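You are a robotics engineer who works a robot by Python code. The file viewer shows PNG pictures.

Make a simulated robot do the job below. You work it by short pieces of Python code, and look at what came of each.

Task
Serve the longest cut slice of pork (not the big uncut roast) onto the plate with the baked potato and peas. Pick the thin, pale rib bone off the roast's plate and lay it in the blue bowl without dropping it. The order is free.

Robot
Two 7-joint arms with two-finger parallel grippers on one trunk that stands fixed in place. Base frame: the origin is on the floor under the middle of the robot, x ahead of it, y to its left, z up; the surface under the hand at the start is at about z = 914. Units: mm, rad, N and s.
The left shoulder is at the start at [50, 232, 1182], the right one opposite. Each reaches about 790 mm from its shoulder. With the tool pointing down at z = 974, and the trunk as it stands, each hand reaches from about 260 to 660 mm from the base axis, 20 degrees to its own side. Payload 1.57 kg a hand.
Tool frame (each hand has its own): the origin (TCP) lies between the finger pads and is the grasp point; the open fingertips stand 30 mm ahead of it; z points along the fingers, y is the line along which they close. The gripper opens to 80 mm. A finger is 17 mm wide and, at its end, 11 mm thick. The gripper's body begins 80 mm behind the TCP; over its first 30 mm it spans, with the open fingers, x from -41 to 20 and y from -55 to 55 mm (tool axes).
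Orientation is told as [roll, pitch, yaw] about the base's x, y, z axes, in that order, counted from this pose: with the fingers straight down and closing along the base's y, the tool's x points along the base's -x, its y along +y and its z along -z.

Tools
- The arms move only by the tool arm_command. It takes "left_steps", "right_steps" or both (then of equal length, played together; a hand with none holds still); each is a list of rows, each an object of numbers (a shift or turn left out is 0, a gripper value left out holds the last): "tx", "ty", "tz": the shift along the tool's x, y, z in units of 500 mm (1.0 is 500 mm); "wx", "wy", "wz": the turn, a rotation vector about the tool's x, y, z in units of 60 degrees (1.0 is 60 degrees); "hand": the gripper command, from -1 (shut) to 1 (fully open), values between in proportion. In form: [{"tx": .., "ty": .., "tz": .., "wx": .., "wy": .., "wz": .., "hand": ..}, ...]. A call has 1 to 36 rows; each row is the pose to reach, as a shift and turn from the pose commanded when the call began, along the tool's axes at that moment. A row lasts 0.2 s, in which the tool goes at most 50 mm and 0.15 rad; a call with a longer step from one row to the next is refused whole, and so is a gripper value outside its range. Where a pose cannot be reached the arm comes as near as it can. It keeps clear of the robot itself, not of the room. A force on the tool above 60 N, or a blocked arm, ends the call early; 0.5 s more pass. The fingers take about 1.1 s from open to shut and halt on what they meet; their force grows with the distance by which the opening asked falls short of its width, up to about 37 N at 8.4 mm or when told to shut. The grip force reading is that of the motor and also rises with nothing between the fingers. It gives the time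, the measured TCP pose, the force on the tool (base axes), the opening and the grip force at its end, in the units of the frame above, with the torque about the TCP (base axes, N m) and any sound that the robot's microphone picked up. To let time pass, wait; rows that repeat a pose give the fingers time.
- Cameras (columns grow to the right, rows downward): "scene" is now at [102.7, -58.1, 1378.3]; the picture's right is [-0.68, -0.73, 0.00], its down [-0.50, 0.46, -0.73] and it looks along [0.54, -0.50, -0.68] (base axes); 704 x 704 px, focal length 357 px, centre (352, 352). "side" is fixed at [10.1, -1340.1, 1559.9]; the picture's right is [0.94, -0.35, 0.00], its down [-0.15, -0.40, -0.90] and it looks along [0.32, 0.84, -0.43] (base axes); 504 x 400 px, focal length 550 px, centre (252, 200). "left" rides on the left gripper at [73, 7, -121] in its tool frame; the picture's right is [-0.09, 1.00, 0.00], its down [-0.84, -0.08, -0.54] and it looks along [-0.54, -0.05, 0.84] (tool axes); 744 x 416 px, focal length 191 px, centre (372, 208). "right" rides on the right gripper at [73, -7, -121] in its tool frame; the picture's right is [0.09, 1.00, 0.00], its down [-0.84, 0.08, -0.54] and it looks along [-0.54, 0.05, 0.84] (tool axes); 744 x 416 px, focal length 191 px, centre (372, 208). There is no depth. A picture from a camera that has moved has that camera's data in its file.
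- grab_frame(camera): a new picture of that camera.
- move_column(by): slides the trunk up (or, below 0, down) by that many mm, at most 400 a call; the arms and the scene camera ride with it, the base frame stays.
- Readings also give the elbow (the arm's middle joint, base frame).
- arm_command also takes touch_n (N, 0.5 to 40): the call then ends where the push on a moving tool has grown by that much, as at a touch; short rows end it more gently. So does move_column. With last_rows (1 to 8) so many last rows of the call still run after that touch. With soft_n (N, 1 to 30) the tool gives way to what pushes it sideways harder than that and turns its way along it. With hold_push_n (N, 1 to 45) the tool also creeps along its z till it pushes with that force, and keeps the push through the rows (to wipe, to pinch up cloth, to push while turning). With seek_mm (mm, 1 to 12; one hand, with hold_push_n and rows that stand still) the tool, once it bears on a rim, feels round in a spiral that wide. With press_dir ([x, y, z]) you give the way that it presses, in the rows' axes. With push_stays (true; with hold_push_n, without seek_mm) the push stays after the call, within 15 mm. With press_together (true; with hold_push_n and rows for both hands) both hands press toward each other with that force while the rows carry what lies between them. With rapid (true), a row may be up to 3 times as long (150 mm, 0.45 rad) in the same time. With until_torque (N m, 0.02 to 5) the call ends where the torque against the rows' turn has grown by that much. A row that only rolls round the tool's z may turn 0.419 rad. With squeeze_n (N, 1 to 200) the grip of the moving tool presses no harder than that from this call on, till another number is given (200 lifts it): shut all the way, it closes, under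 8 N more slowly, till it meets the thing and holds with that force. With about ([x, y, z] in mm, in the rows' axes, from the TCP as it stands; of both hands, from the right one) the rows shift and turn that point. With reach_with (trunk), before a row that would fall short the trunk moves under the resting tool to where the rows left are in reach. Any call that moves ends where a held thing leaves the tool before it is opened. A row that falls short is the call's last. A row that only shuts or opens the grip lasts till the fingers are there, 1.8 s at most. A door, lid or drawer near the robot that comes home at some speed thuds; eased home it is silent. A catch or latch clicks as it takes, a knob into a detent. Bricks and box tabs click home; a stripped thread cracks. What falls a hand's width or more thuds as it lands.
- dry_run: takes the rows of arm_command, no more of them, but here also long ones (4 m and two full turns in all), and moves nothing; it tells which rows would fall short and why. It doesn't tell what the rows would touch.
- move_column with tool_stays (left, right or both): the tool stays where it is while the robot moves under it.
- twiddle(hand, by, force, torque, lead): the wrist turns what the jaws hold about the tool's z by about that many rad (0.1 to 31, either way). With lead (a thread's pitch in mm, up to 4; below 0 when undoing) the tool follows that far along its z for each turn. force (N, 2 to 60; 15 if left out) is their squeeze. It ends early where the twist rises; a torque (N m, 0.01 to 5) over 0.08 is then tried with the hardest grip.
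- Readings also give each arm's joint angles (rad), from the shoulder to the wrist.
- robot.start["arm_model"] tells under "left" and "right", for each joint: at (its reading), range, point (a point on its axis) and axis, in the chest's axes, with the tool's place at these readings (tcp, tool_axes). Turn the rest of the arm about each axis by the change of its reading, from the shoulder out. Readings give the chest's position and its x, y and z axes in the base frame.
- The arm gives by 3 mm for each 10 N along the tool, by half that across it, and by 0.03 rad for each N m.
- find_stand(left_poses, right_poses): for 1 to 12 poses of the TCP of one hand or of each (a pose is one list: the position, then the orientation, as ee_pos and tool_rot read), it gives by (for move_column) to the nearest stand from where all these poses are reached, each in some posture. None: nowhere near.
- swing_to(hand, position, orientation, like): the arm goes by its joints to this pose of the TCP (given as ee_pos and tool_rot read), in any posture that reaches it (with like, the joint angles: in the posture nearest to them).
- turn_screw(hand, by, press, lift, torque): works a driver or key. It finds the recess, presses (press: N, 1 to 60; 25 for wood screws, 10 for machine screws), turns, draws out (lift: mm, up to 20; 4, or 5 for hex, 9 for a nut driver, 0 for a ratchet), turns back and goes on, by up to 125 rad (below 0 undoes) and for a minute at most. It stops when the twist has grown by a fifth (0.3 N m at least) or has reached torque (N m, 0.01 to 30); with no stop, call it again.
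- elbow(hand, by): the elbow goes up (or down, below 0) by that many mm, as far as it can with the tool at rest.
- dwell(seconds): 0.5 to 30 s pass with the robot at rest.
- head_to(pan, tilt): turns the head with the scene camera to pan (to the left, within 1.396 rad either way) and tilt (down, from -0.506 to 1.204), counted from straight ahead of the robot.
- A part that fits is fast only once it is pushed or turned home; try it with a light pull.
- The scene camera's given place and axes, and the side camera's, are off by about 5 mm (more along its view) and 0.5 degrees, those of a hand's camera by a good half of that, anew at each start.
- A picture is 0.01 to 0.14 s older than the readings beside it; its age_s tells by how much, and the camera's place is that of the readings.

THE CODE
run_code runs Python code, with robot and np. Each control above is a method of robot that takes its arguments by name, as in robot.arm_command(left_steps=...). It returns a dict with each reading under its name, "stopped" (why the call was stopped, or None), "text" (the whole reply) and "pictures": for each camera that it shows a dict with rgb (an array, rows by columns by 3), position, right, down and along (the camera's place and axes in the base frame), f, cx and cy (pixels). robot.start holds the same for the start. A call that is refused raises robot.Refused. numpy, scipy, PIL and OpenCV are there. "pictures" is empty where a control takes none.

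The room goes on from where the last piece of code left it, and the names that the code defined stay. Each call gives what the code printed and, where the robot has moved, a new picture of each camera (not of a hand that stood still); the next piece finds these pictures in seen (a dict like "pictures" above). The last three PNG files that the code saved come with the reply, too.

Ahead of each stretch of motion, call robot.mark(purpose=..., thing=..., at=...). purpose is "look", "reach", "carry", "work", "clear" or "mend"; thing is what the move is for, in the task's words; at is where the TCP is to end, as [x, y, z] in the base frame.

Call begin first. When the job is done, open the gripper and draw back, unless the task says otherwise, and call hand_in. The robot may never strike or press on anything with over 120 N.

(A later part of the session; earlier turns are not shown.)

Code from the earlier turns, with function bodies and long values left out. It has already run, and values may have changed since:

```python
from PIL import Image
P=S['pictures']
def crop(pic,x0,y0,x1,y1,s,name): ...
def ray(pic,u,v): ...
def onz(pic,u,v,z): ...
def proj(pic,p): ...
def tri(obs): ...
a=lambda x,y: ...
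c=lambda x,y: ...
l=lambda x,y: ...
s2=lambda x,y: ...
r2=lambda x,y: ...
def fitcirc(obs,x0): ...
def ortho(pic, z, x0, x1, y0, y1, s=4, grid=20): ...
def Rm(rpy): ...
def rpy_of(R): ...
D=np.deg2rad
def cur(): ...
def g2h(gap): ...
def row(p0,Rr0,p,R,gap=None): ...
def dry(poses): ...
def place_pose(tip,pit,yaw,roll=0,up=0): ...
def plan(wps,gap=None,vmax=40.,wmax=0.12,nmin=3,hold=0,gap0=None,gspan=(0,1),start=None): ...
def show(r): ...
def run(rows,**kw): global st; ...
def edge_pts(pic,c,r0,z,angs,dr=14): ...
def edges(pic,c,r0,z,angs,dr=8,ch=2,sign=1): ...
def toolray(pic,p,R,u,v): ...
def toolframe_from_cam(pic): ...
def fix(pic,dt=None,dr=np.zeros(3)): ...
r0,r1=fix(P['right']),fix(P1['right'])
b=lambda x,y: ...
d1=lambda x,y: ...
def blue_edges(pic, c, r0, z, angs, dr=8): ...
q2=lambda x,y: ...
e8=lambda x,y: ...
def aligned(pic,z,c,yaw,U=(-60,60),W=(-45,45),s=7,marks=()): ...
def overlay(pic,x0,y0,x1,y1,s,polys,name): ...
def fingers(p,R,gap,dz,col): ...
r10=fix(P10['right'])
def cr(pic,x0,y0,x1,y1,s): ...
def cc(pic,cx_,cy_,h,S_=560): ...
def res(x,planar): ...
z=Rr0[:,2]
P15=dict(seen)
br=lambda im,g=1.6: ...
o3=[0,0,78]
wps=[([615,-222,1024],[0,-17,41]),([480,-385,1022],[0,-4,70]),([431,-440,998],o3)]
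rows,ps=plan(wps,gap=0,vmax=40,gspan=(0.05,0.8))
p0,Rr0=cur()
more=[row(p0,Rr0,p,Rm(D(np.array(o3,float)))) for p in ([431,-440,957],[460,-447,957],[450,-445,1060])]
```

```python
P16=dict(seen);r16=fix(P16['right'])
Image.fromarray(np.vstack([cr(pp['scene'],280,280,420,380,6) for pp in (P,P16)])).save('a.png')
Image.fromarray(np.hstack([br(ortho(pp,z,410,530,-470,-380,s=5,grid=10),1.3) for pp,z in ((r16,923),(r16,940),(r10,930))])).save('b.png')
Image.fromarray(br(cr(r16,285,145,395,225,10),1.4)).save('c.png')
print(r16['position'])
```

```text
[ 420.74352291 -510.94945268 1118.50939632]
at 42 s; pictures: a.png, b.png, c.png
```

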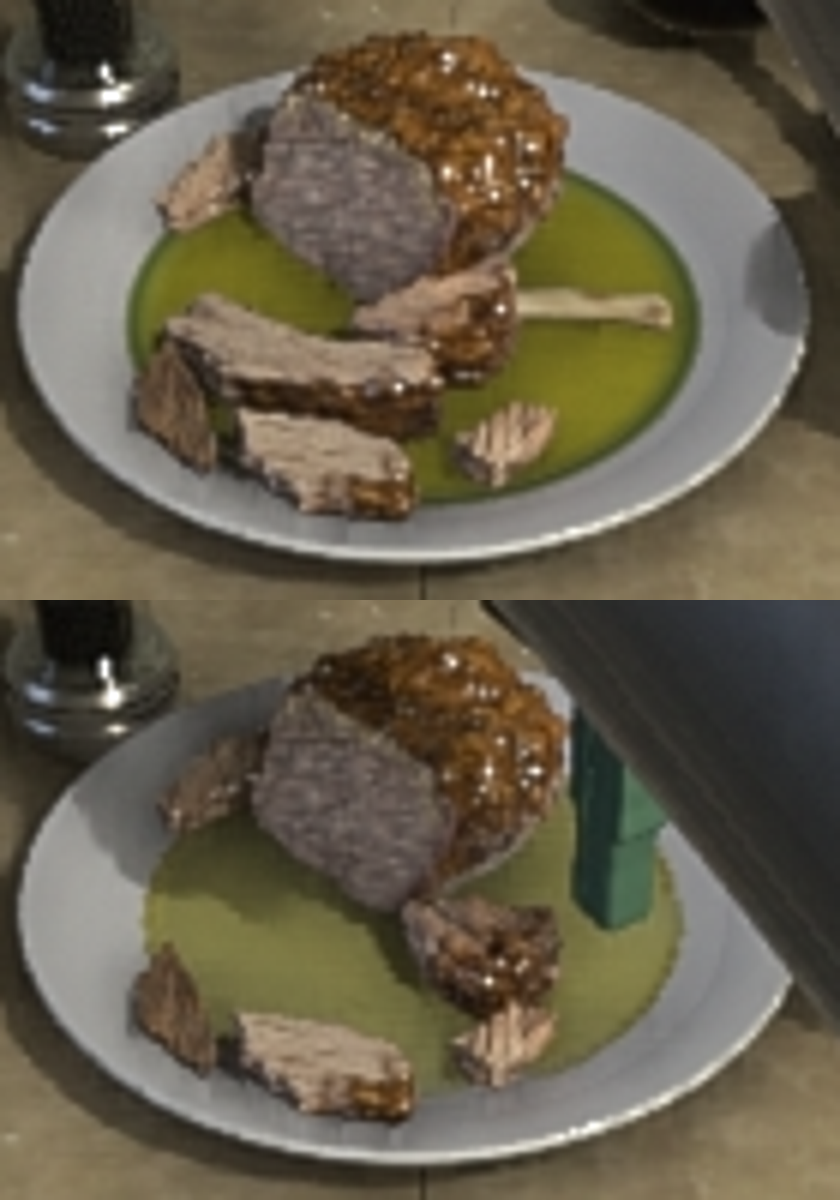

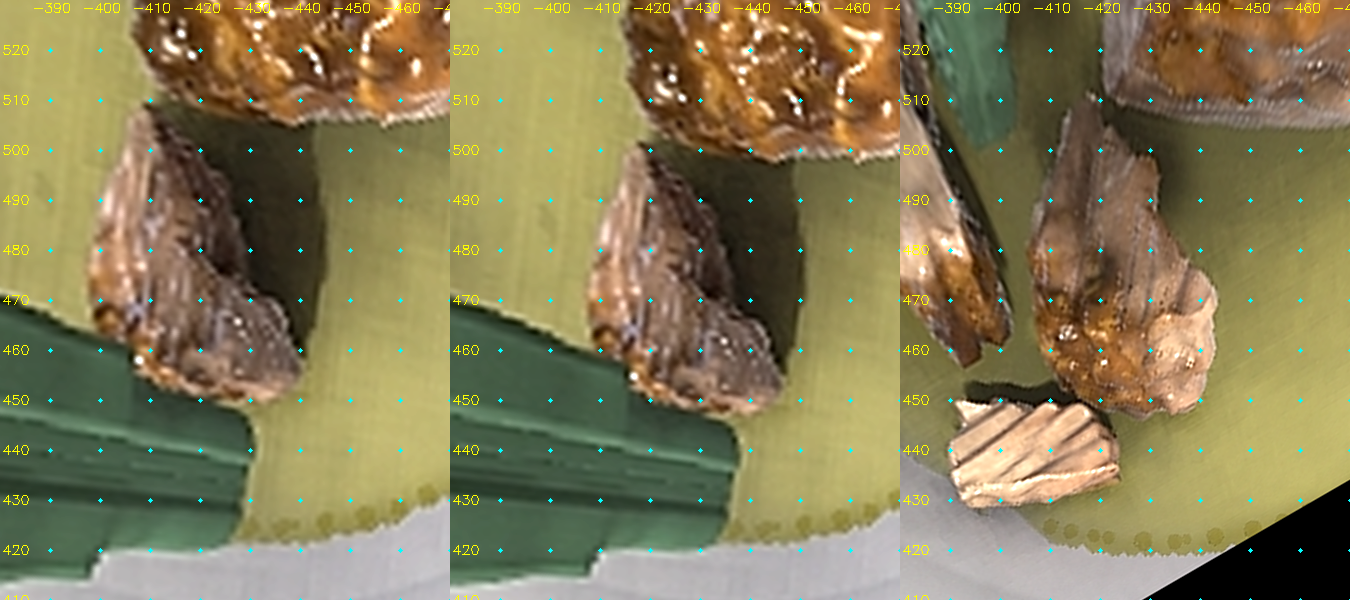

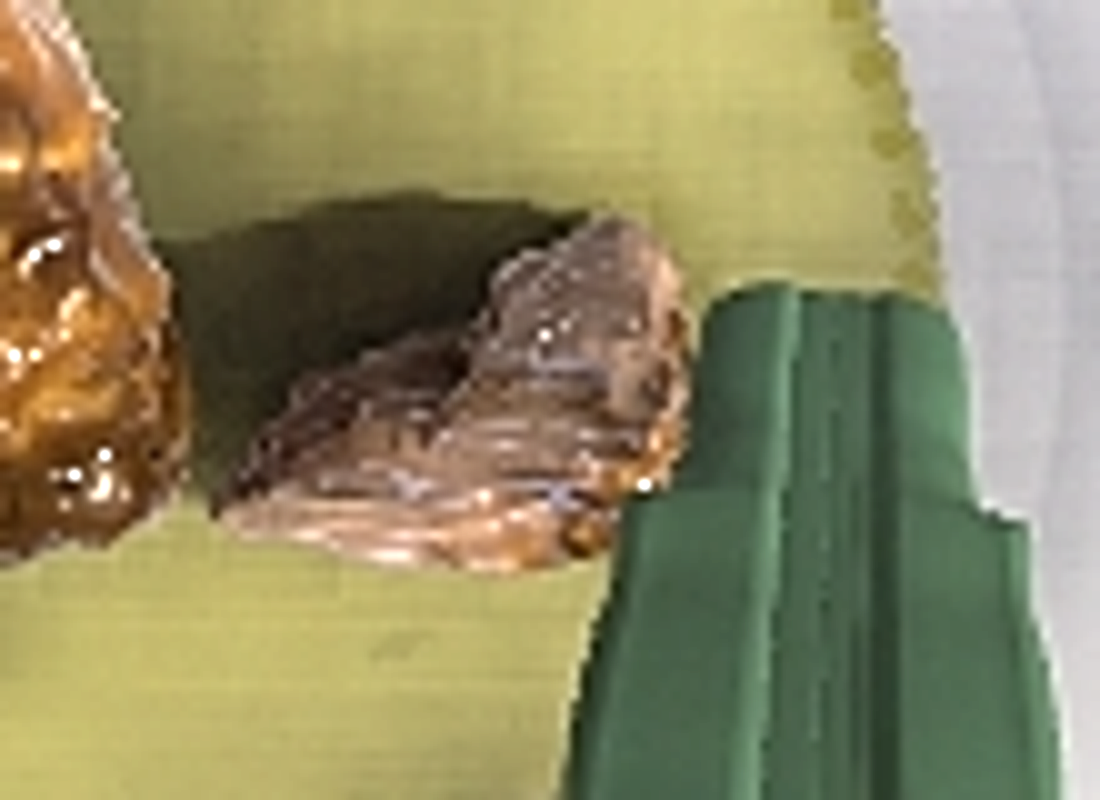

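```python
p0,Rr0=cur()
pts=[[431.5,-440,992],[430,-440,980],[430,-440,968],[430,-440,961],[431,-440,958.5]]
r=run([row(p0,Rr0,q,Rr0) for q in pts])
p0,Rr0=cur()
d=np.array([21.,-3.5,0])+[431,-440,958]-p0
r=run([row(p0,Rr0,p0+d*k/7,Rr0) for k in range(1,8)],touch_n=3)
```

```text
stopped None
clock 43.4
right_ee_pos [430.9, -441.5, 958.9]
right_tool_rot [0.004, -0.001, 1.367]
right_force [-0.5, 0.5, 0.6]
right_torque [0.02, 0.0, 0.02]
right_finger_gap 0.1
right_grasp_force 4.6
right_joint angles [2.073, -0.08, 2.264, 1.587, 0.974, 1.005, 0.63]
right_elbow [310.0, -223.1, 1310.1]
chest position [0.5, 0.3, 1182.0]
[ 0.2 -0.1 78.3]
["right joints allow a turn about the tool's z of: [2.443, -3.84]"]
stopped None
clock 45.2
right_ee_pos [453.2, -442.3, 958.2]
right_tool_rot [0.004, -0.001, 1.367]
right_force [0.3, -0.3, -0.4]
right_torque [-0.02, 0.0, 0.02]
right_finger_gap 0.1
right_grasp_force 4.4
right_joint angles [2.03, -0.063, 2.253, 1.475, 0.963, 1.051, 0.695]
right_elbow [317.4, -230.8, 1300.5]
chest position [0.4, 0.3, 1182.0]
[ 0.2 -0.1 78.3]
["right joints allow a turn about the tool's z of: [2.443, -3.84]"]
at 45 s; pictures: scene, right, side
```

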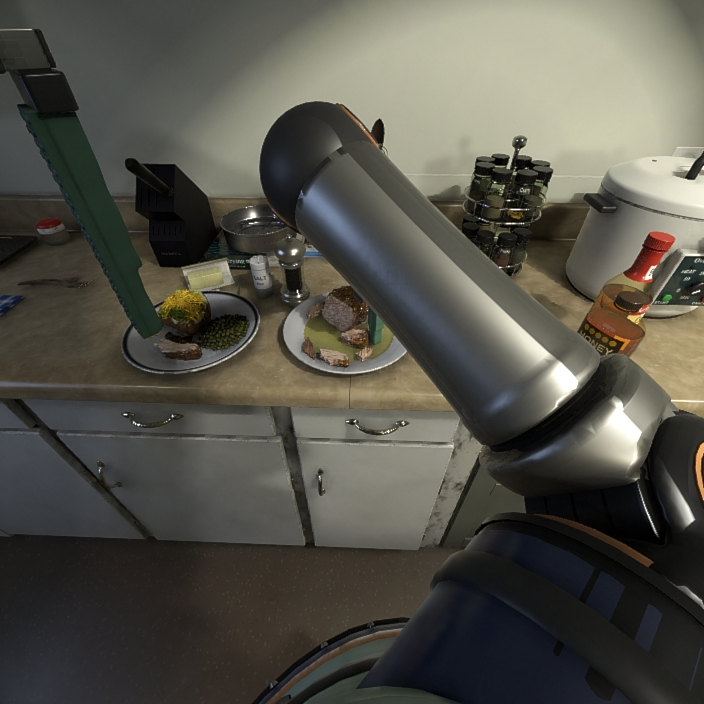

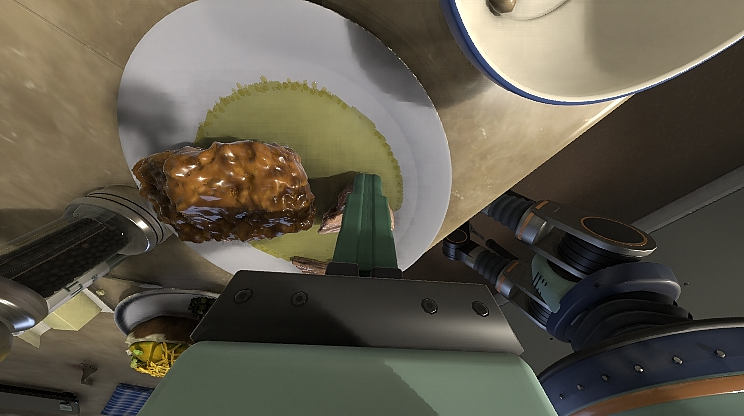

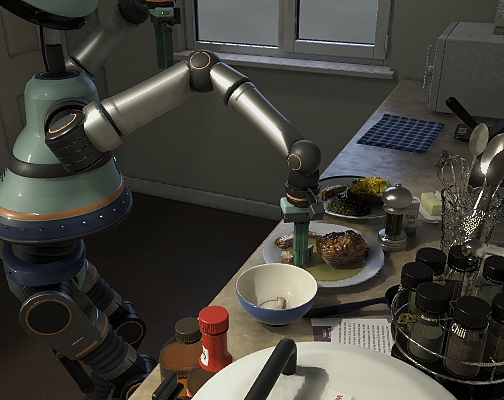

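```python
P17=dict(seen);r17=fix(P17['right'])
Image.fromarray(np.vstack([cr(pp['scene'],300,305,400,372,9) for pp in (P,P17)])).save('a.png')
Image.fromarray(np.hstack([br(ortho(pp,z,410,530,-470,-380,s=5,grid=10),1.3) for pp,z in ((r1,940),(r16,940),(r17,940))])).save('b.png')
sc_=lambda pp:{**pp['scene'],'cx':352-1.3,'cy':352+1.9}
Image.fromarray(np.hstack([br(ortho(sc_(pp),942,420,530,-470,-380,s=5,grid=10),1.2) for pp in (P,P16,P17)])).save('c.png')
```

```text
at 45 s; pictures: a.png, b.png, c.png
```

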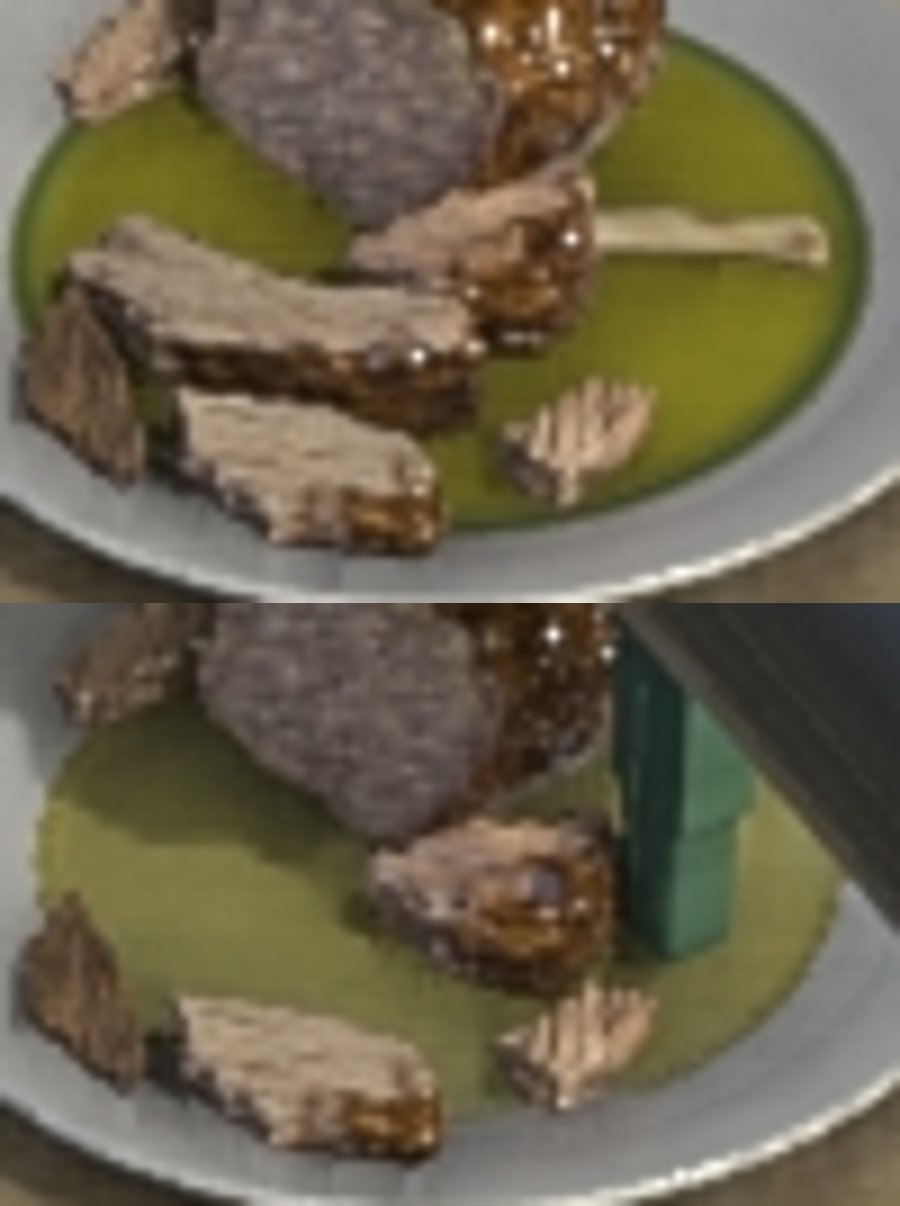

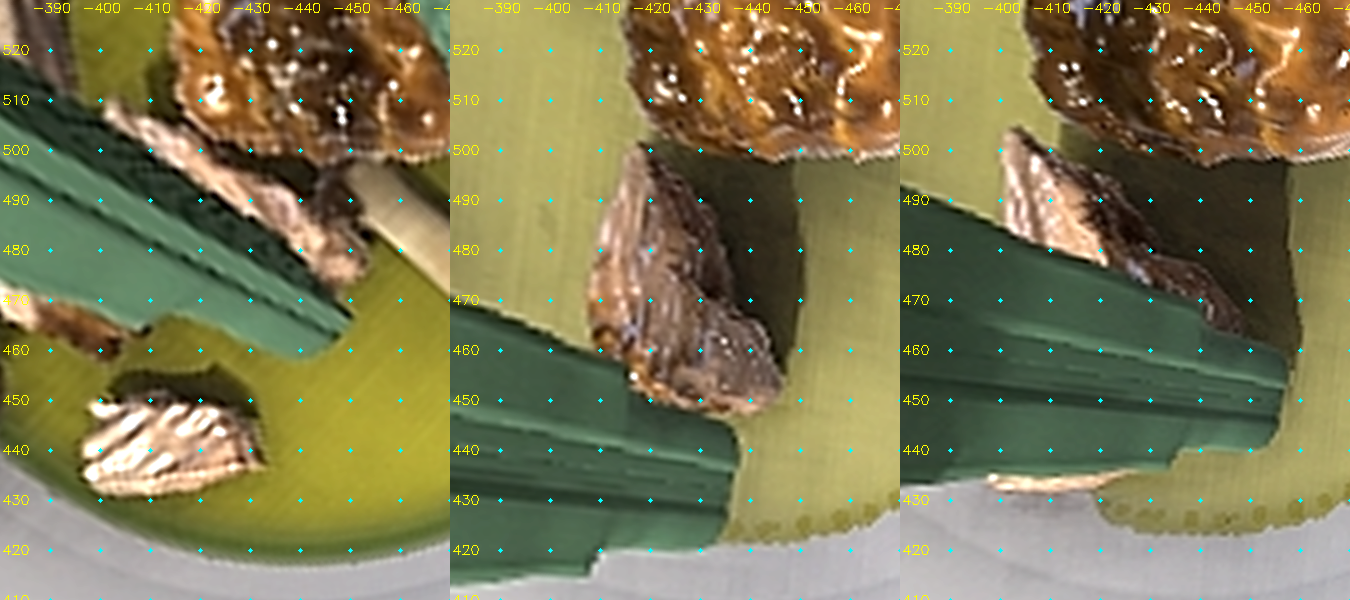

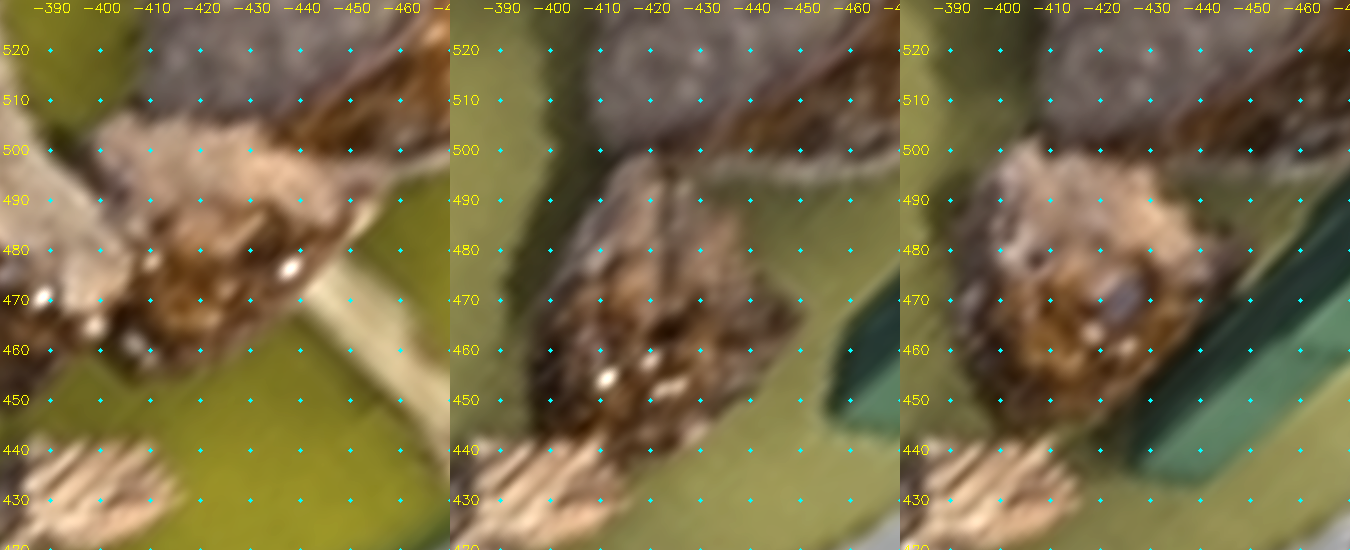

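```python
p0,Rr0=cur()
d=np.array([8.,0,0])
r=run([row(p0,Rr0,p0+d*k/3,Rr0) for k in range(1,4)],touch_n=3)
```

```text
stopped None
clock 46.6
right_ee_pos [458.9, -444.0, 958.0]
right_tool_rot [0.004, -0.001, 1.367]
right_force [0.9, 0.4, 0.0]
right_torque [0.01, -0.02, 0.0]
right_finger_gap 0.1
right_grasp_force 4.6
right_joint angles [2.021, -0.052, 2.265, 1.438, 0.946, 1.052, 0.724]
right_elbow [320.4, -232.0, 1299.6]
chest position [0.8, -0.1, 1181.6]
[ 0.2 -0.1 78.3]
["right joints allow a turn about the tool's z of: [2.269, -3.84]"]
at 47 s; pictures: scene, right, side
```

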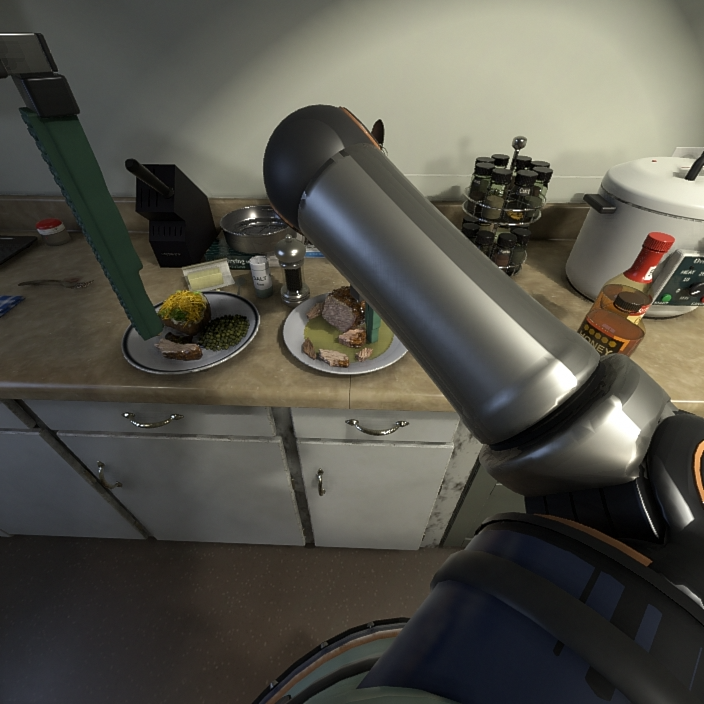

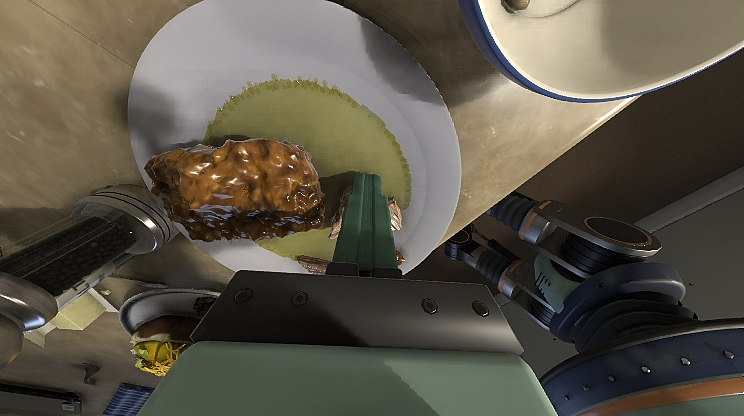

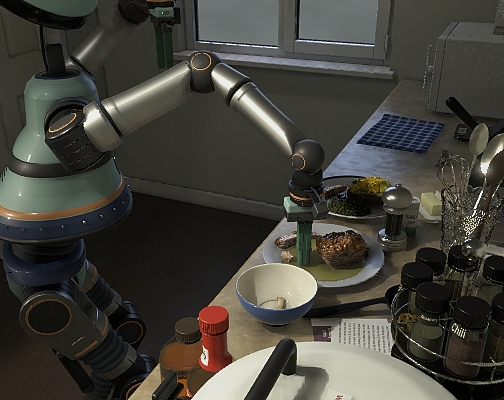

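```python
P18=dict(seen);r18=fix(P18['right'])
Image.fromarray(np.vstack([cr(pp['scene'],300,305,400,372,9) for pp in (P,P18)])).save('a.png')
Image.fromarray(np.hstack([br(ortho(sc_(pp),942,420,530,-470,-380,s=5,grid=10),1.2) for pp in (P,P17,P18)])).save('c.png')
```

```text
at 47 s; pictures: a.png, c.png
```

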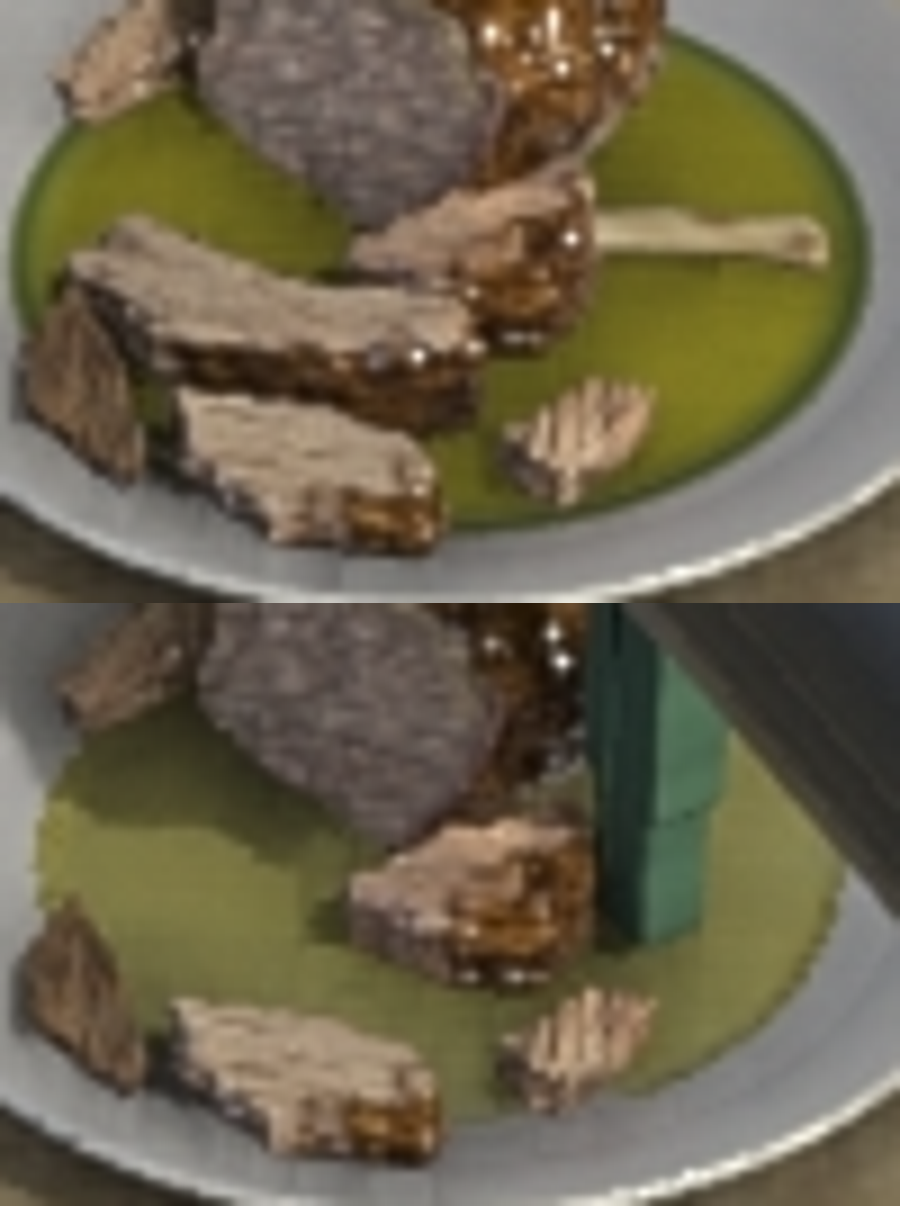

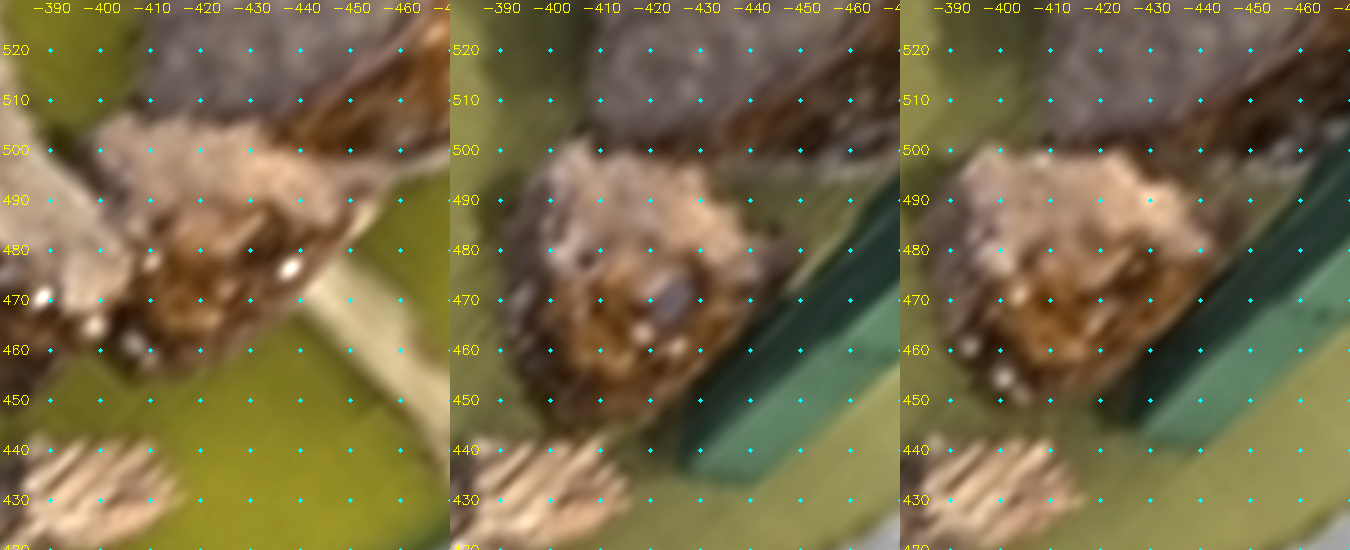

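```python
robot.mark(purpose='clear',thing='pork chunk nudged beside the slice',at=[440,-460,1130])
p0,Rr0=cur()
pts=[([-2,-4,2],0),([-5,-9,10],0),([-8,-13,28],0),([-11,-15,55],0),([-14,-16,87],15),([-17,-16,119],35),([-18,-16,146],55),([-19,-16,164],72),([-19,-16,172],80)]
rows=[row(p0,Rr0,p0+np.array(d),Rr0,g) for d,g in pts]
r=run(rows)
```

```text
stopped None
clock 48.9
right_ee_pos [440.2, -457.8, 1130.3]
right_tool_rot [0.004, 0.002, 1.369]
right_force [-0.3, 0.2, 0.3]
right_torque [-0.01, 0.01, 0.05]
right_finger_gap 80.0
right_grasp_force 0.2
right_joint angles [2.295, -0.08, 2.072, 1.34, 0.757, 1.419, 0.771]
right_elbow [278.4, -224.3, 1369.8]
chest position [-0.0, 0.7, 1182.4]
[ 0.2  0.1 78.4]
["right joints allow a turn about the tool's z of: [2.443, -4.014]"]
at 49 s; pictures: scene, right, side
```

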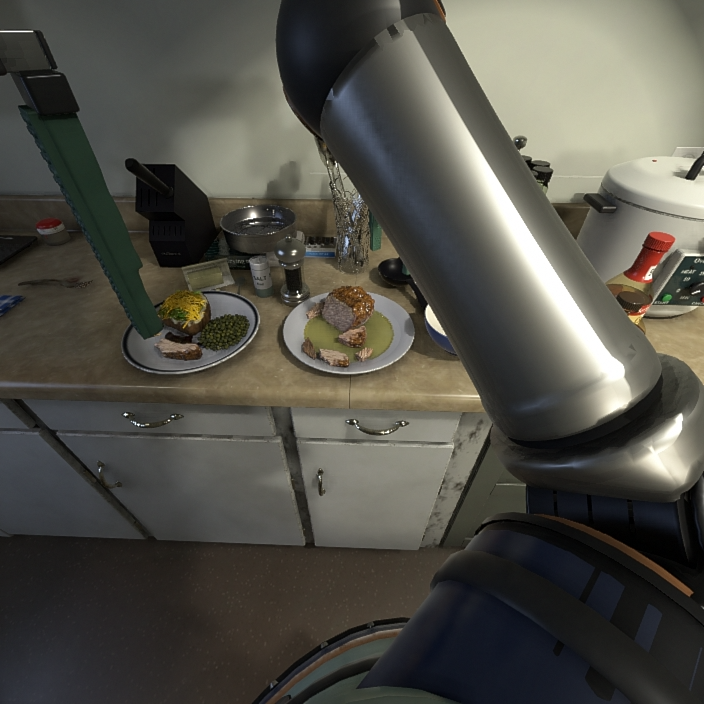

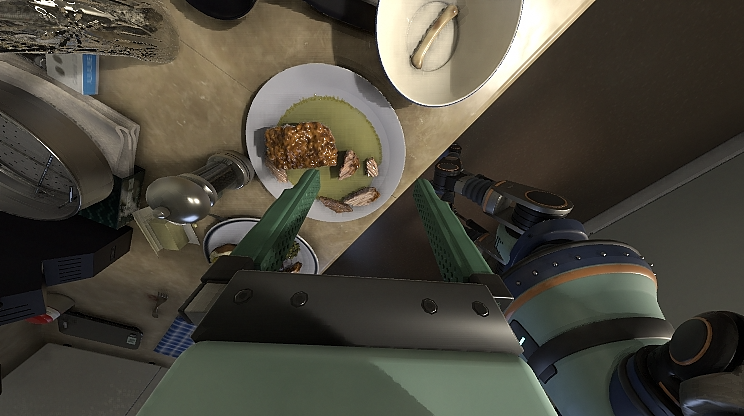

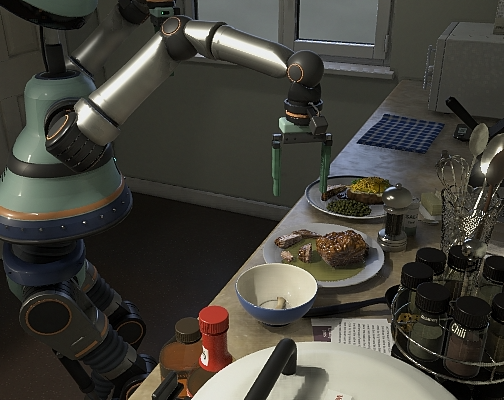

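```python
P19=dict(seen)
Image.fromarray(np.vstack([cr(pp['scene'],110,240,460,400,4) for pp in (P,P19)])).save('a.png')
Image.fromarray(np.hstack([cr(pp['side'],225,165,405,335,4) for pp in (P,P19)])).save('b.png')
lf=robot.grab_frame(camera='left')['pictures']['left']
Image.fromarray(np.vstack([cr(pp,110,135,380,295,4) for pp in (P['left'],lf)])).save('c.png')
```

```text
at 49 s; pictures: a.png, b.png, c.png
```

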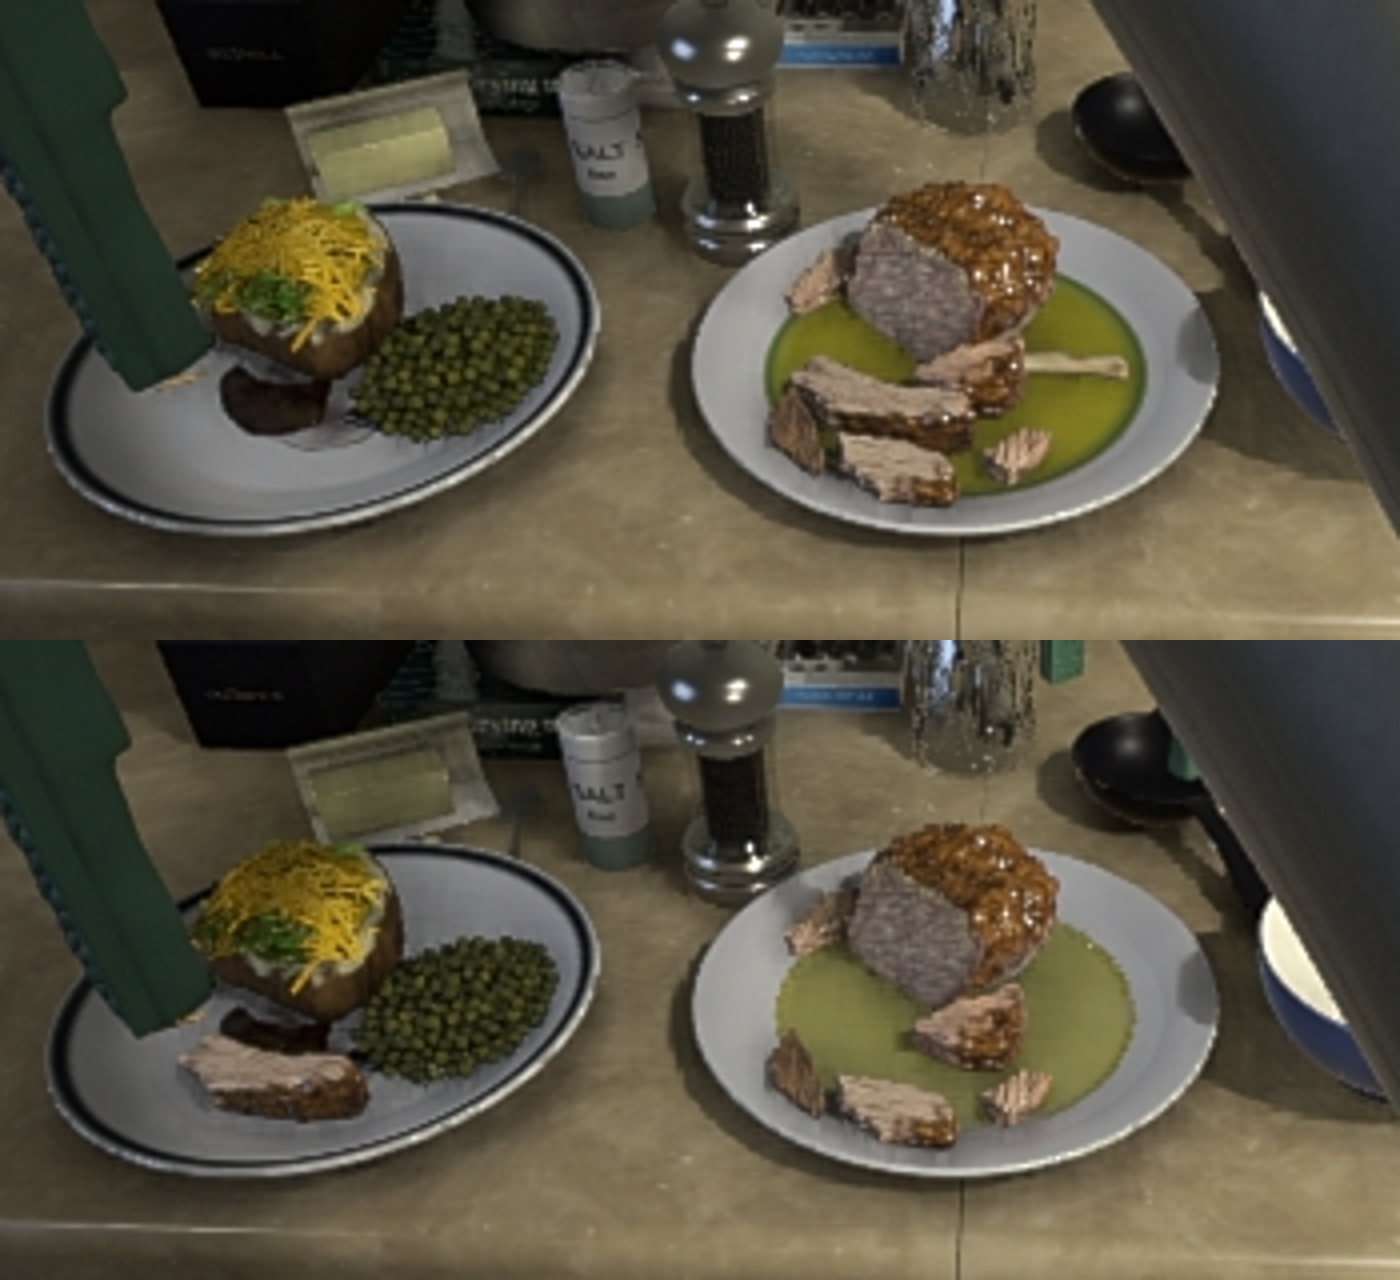

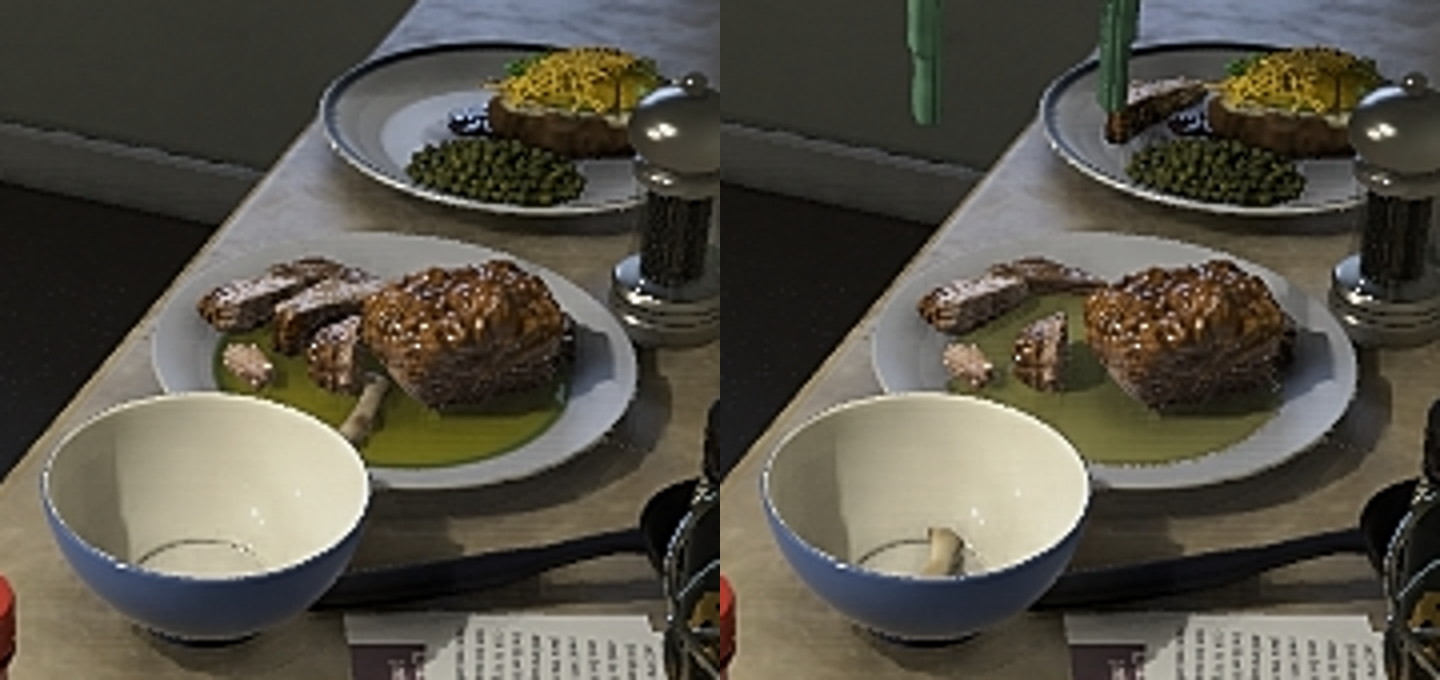

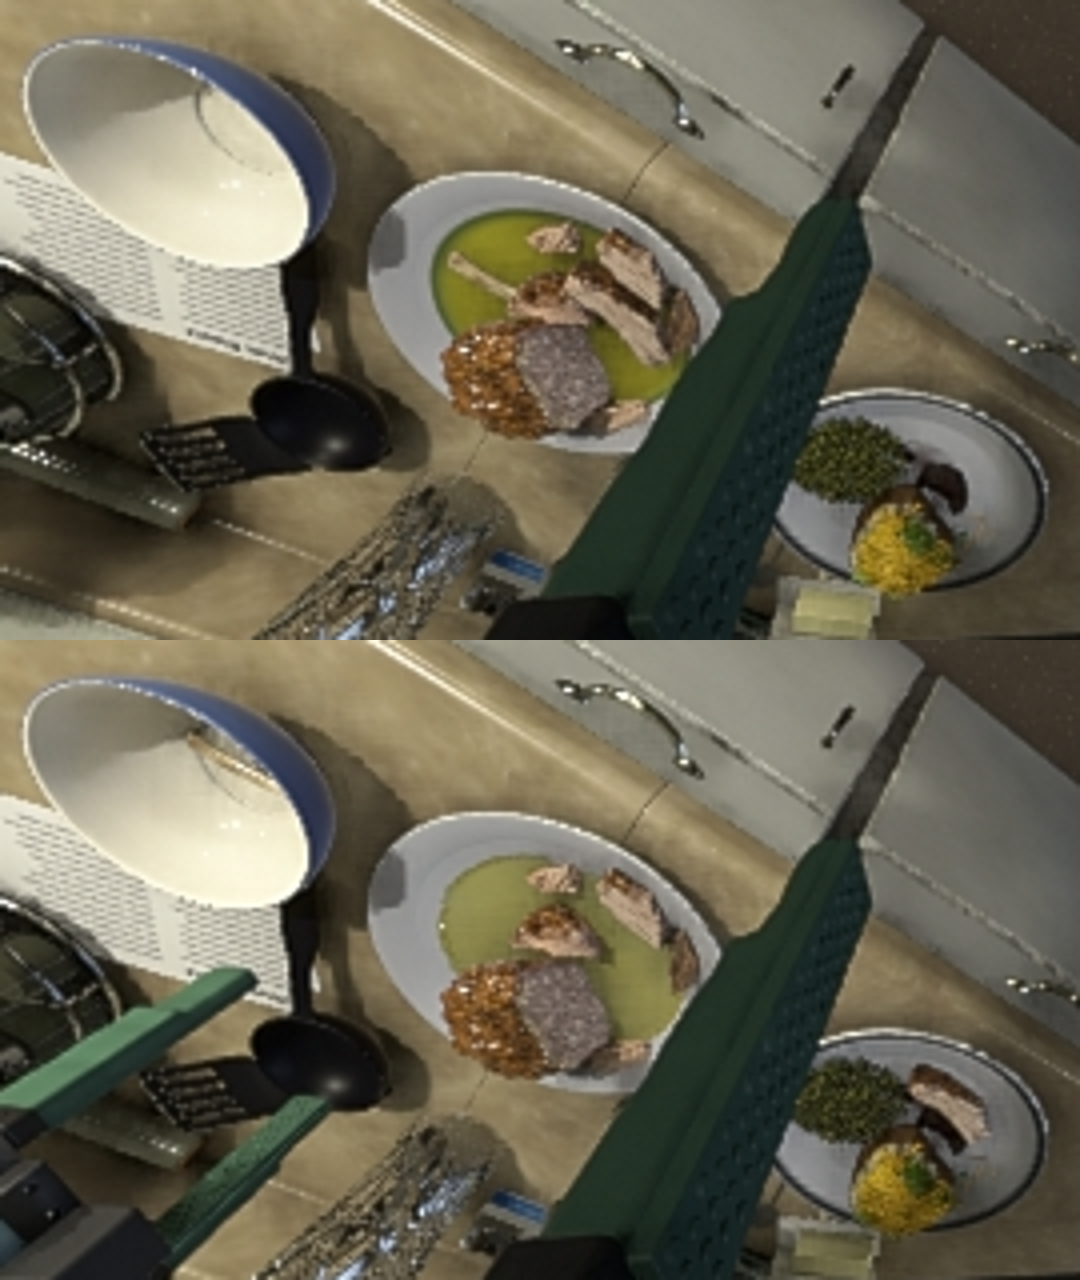

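Request:
hand_in()

```text
Handed in.
```

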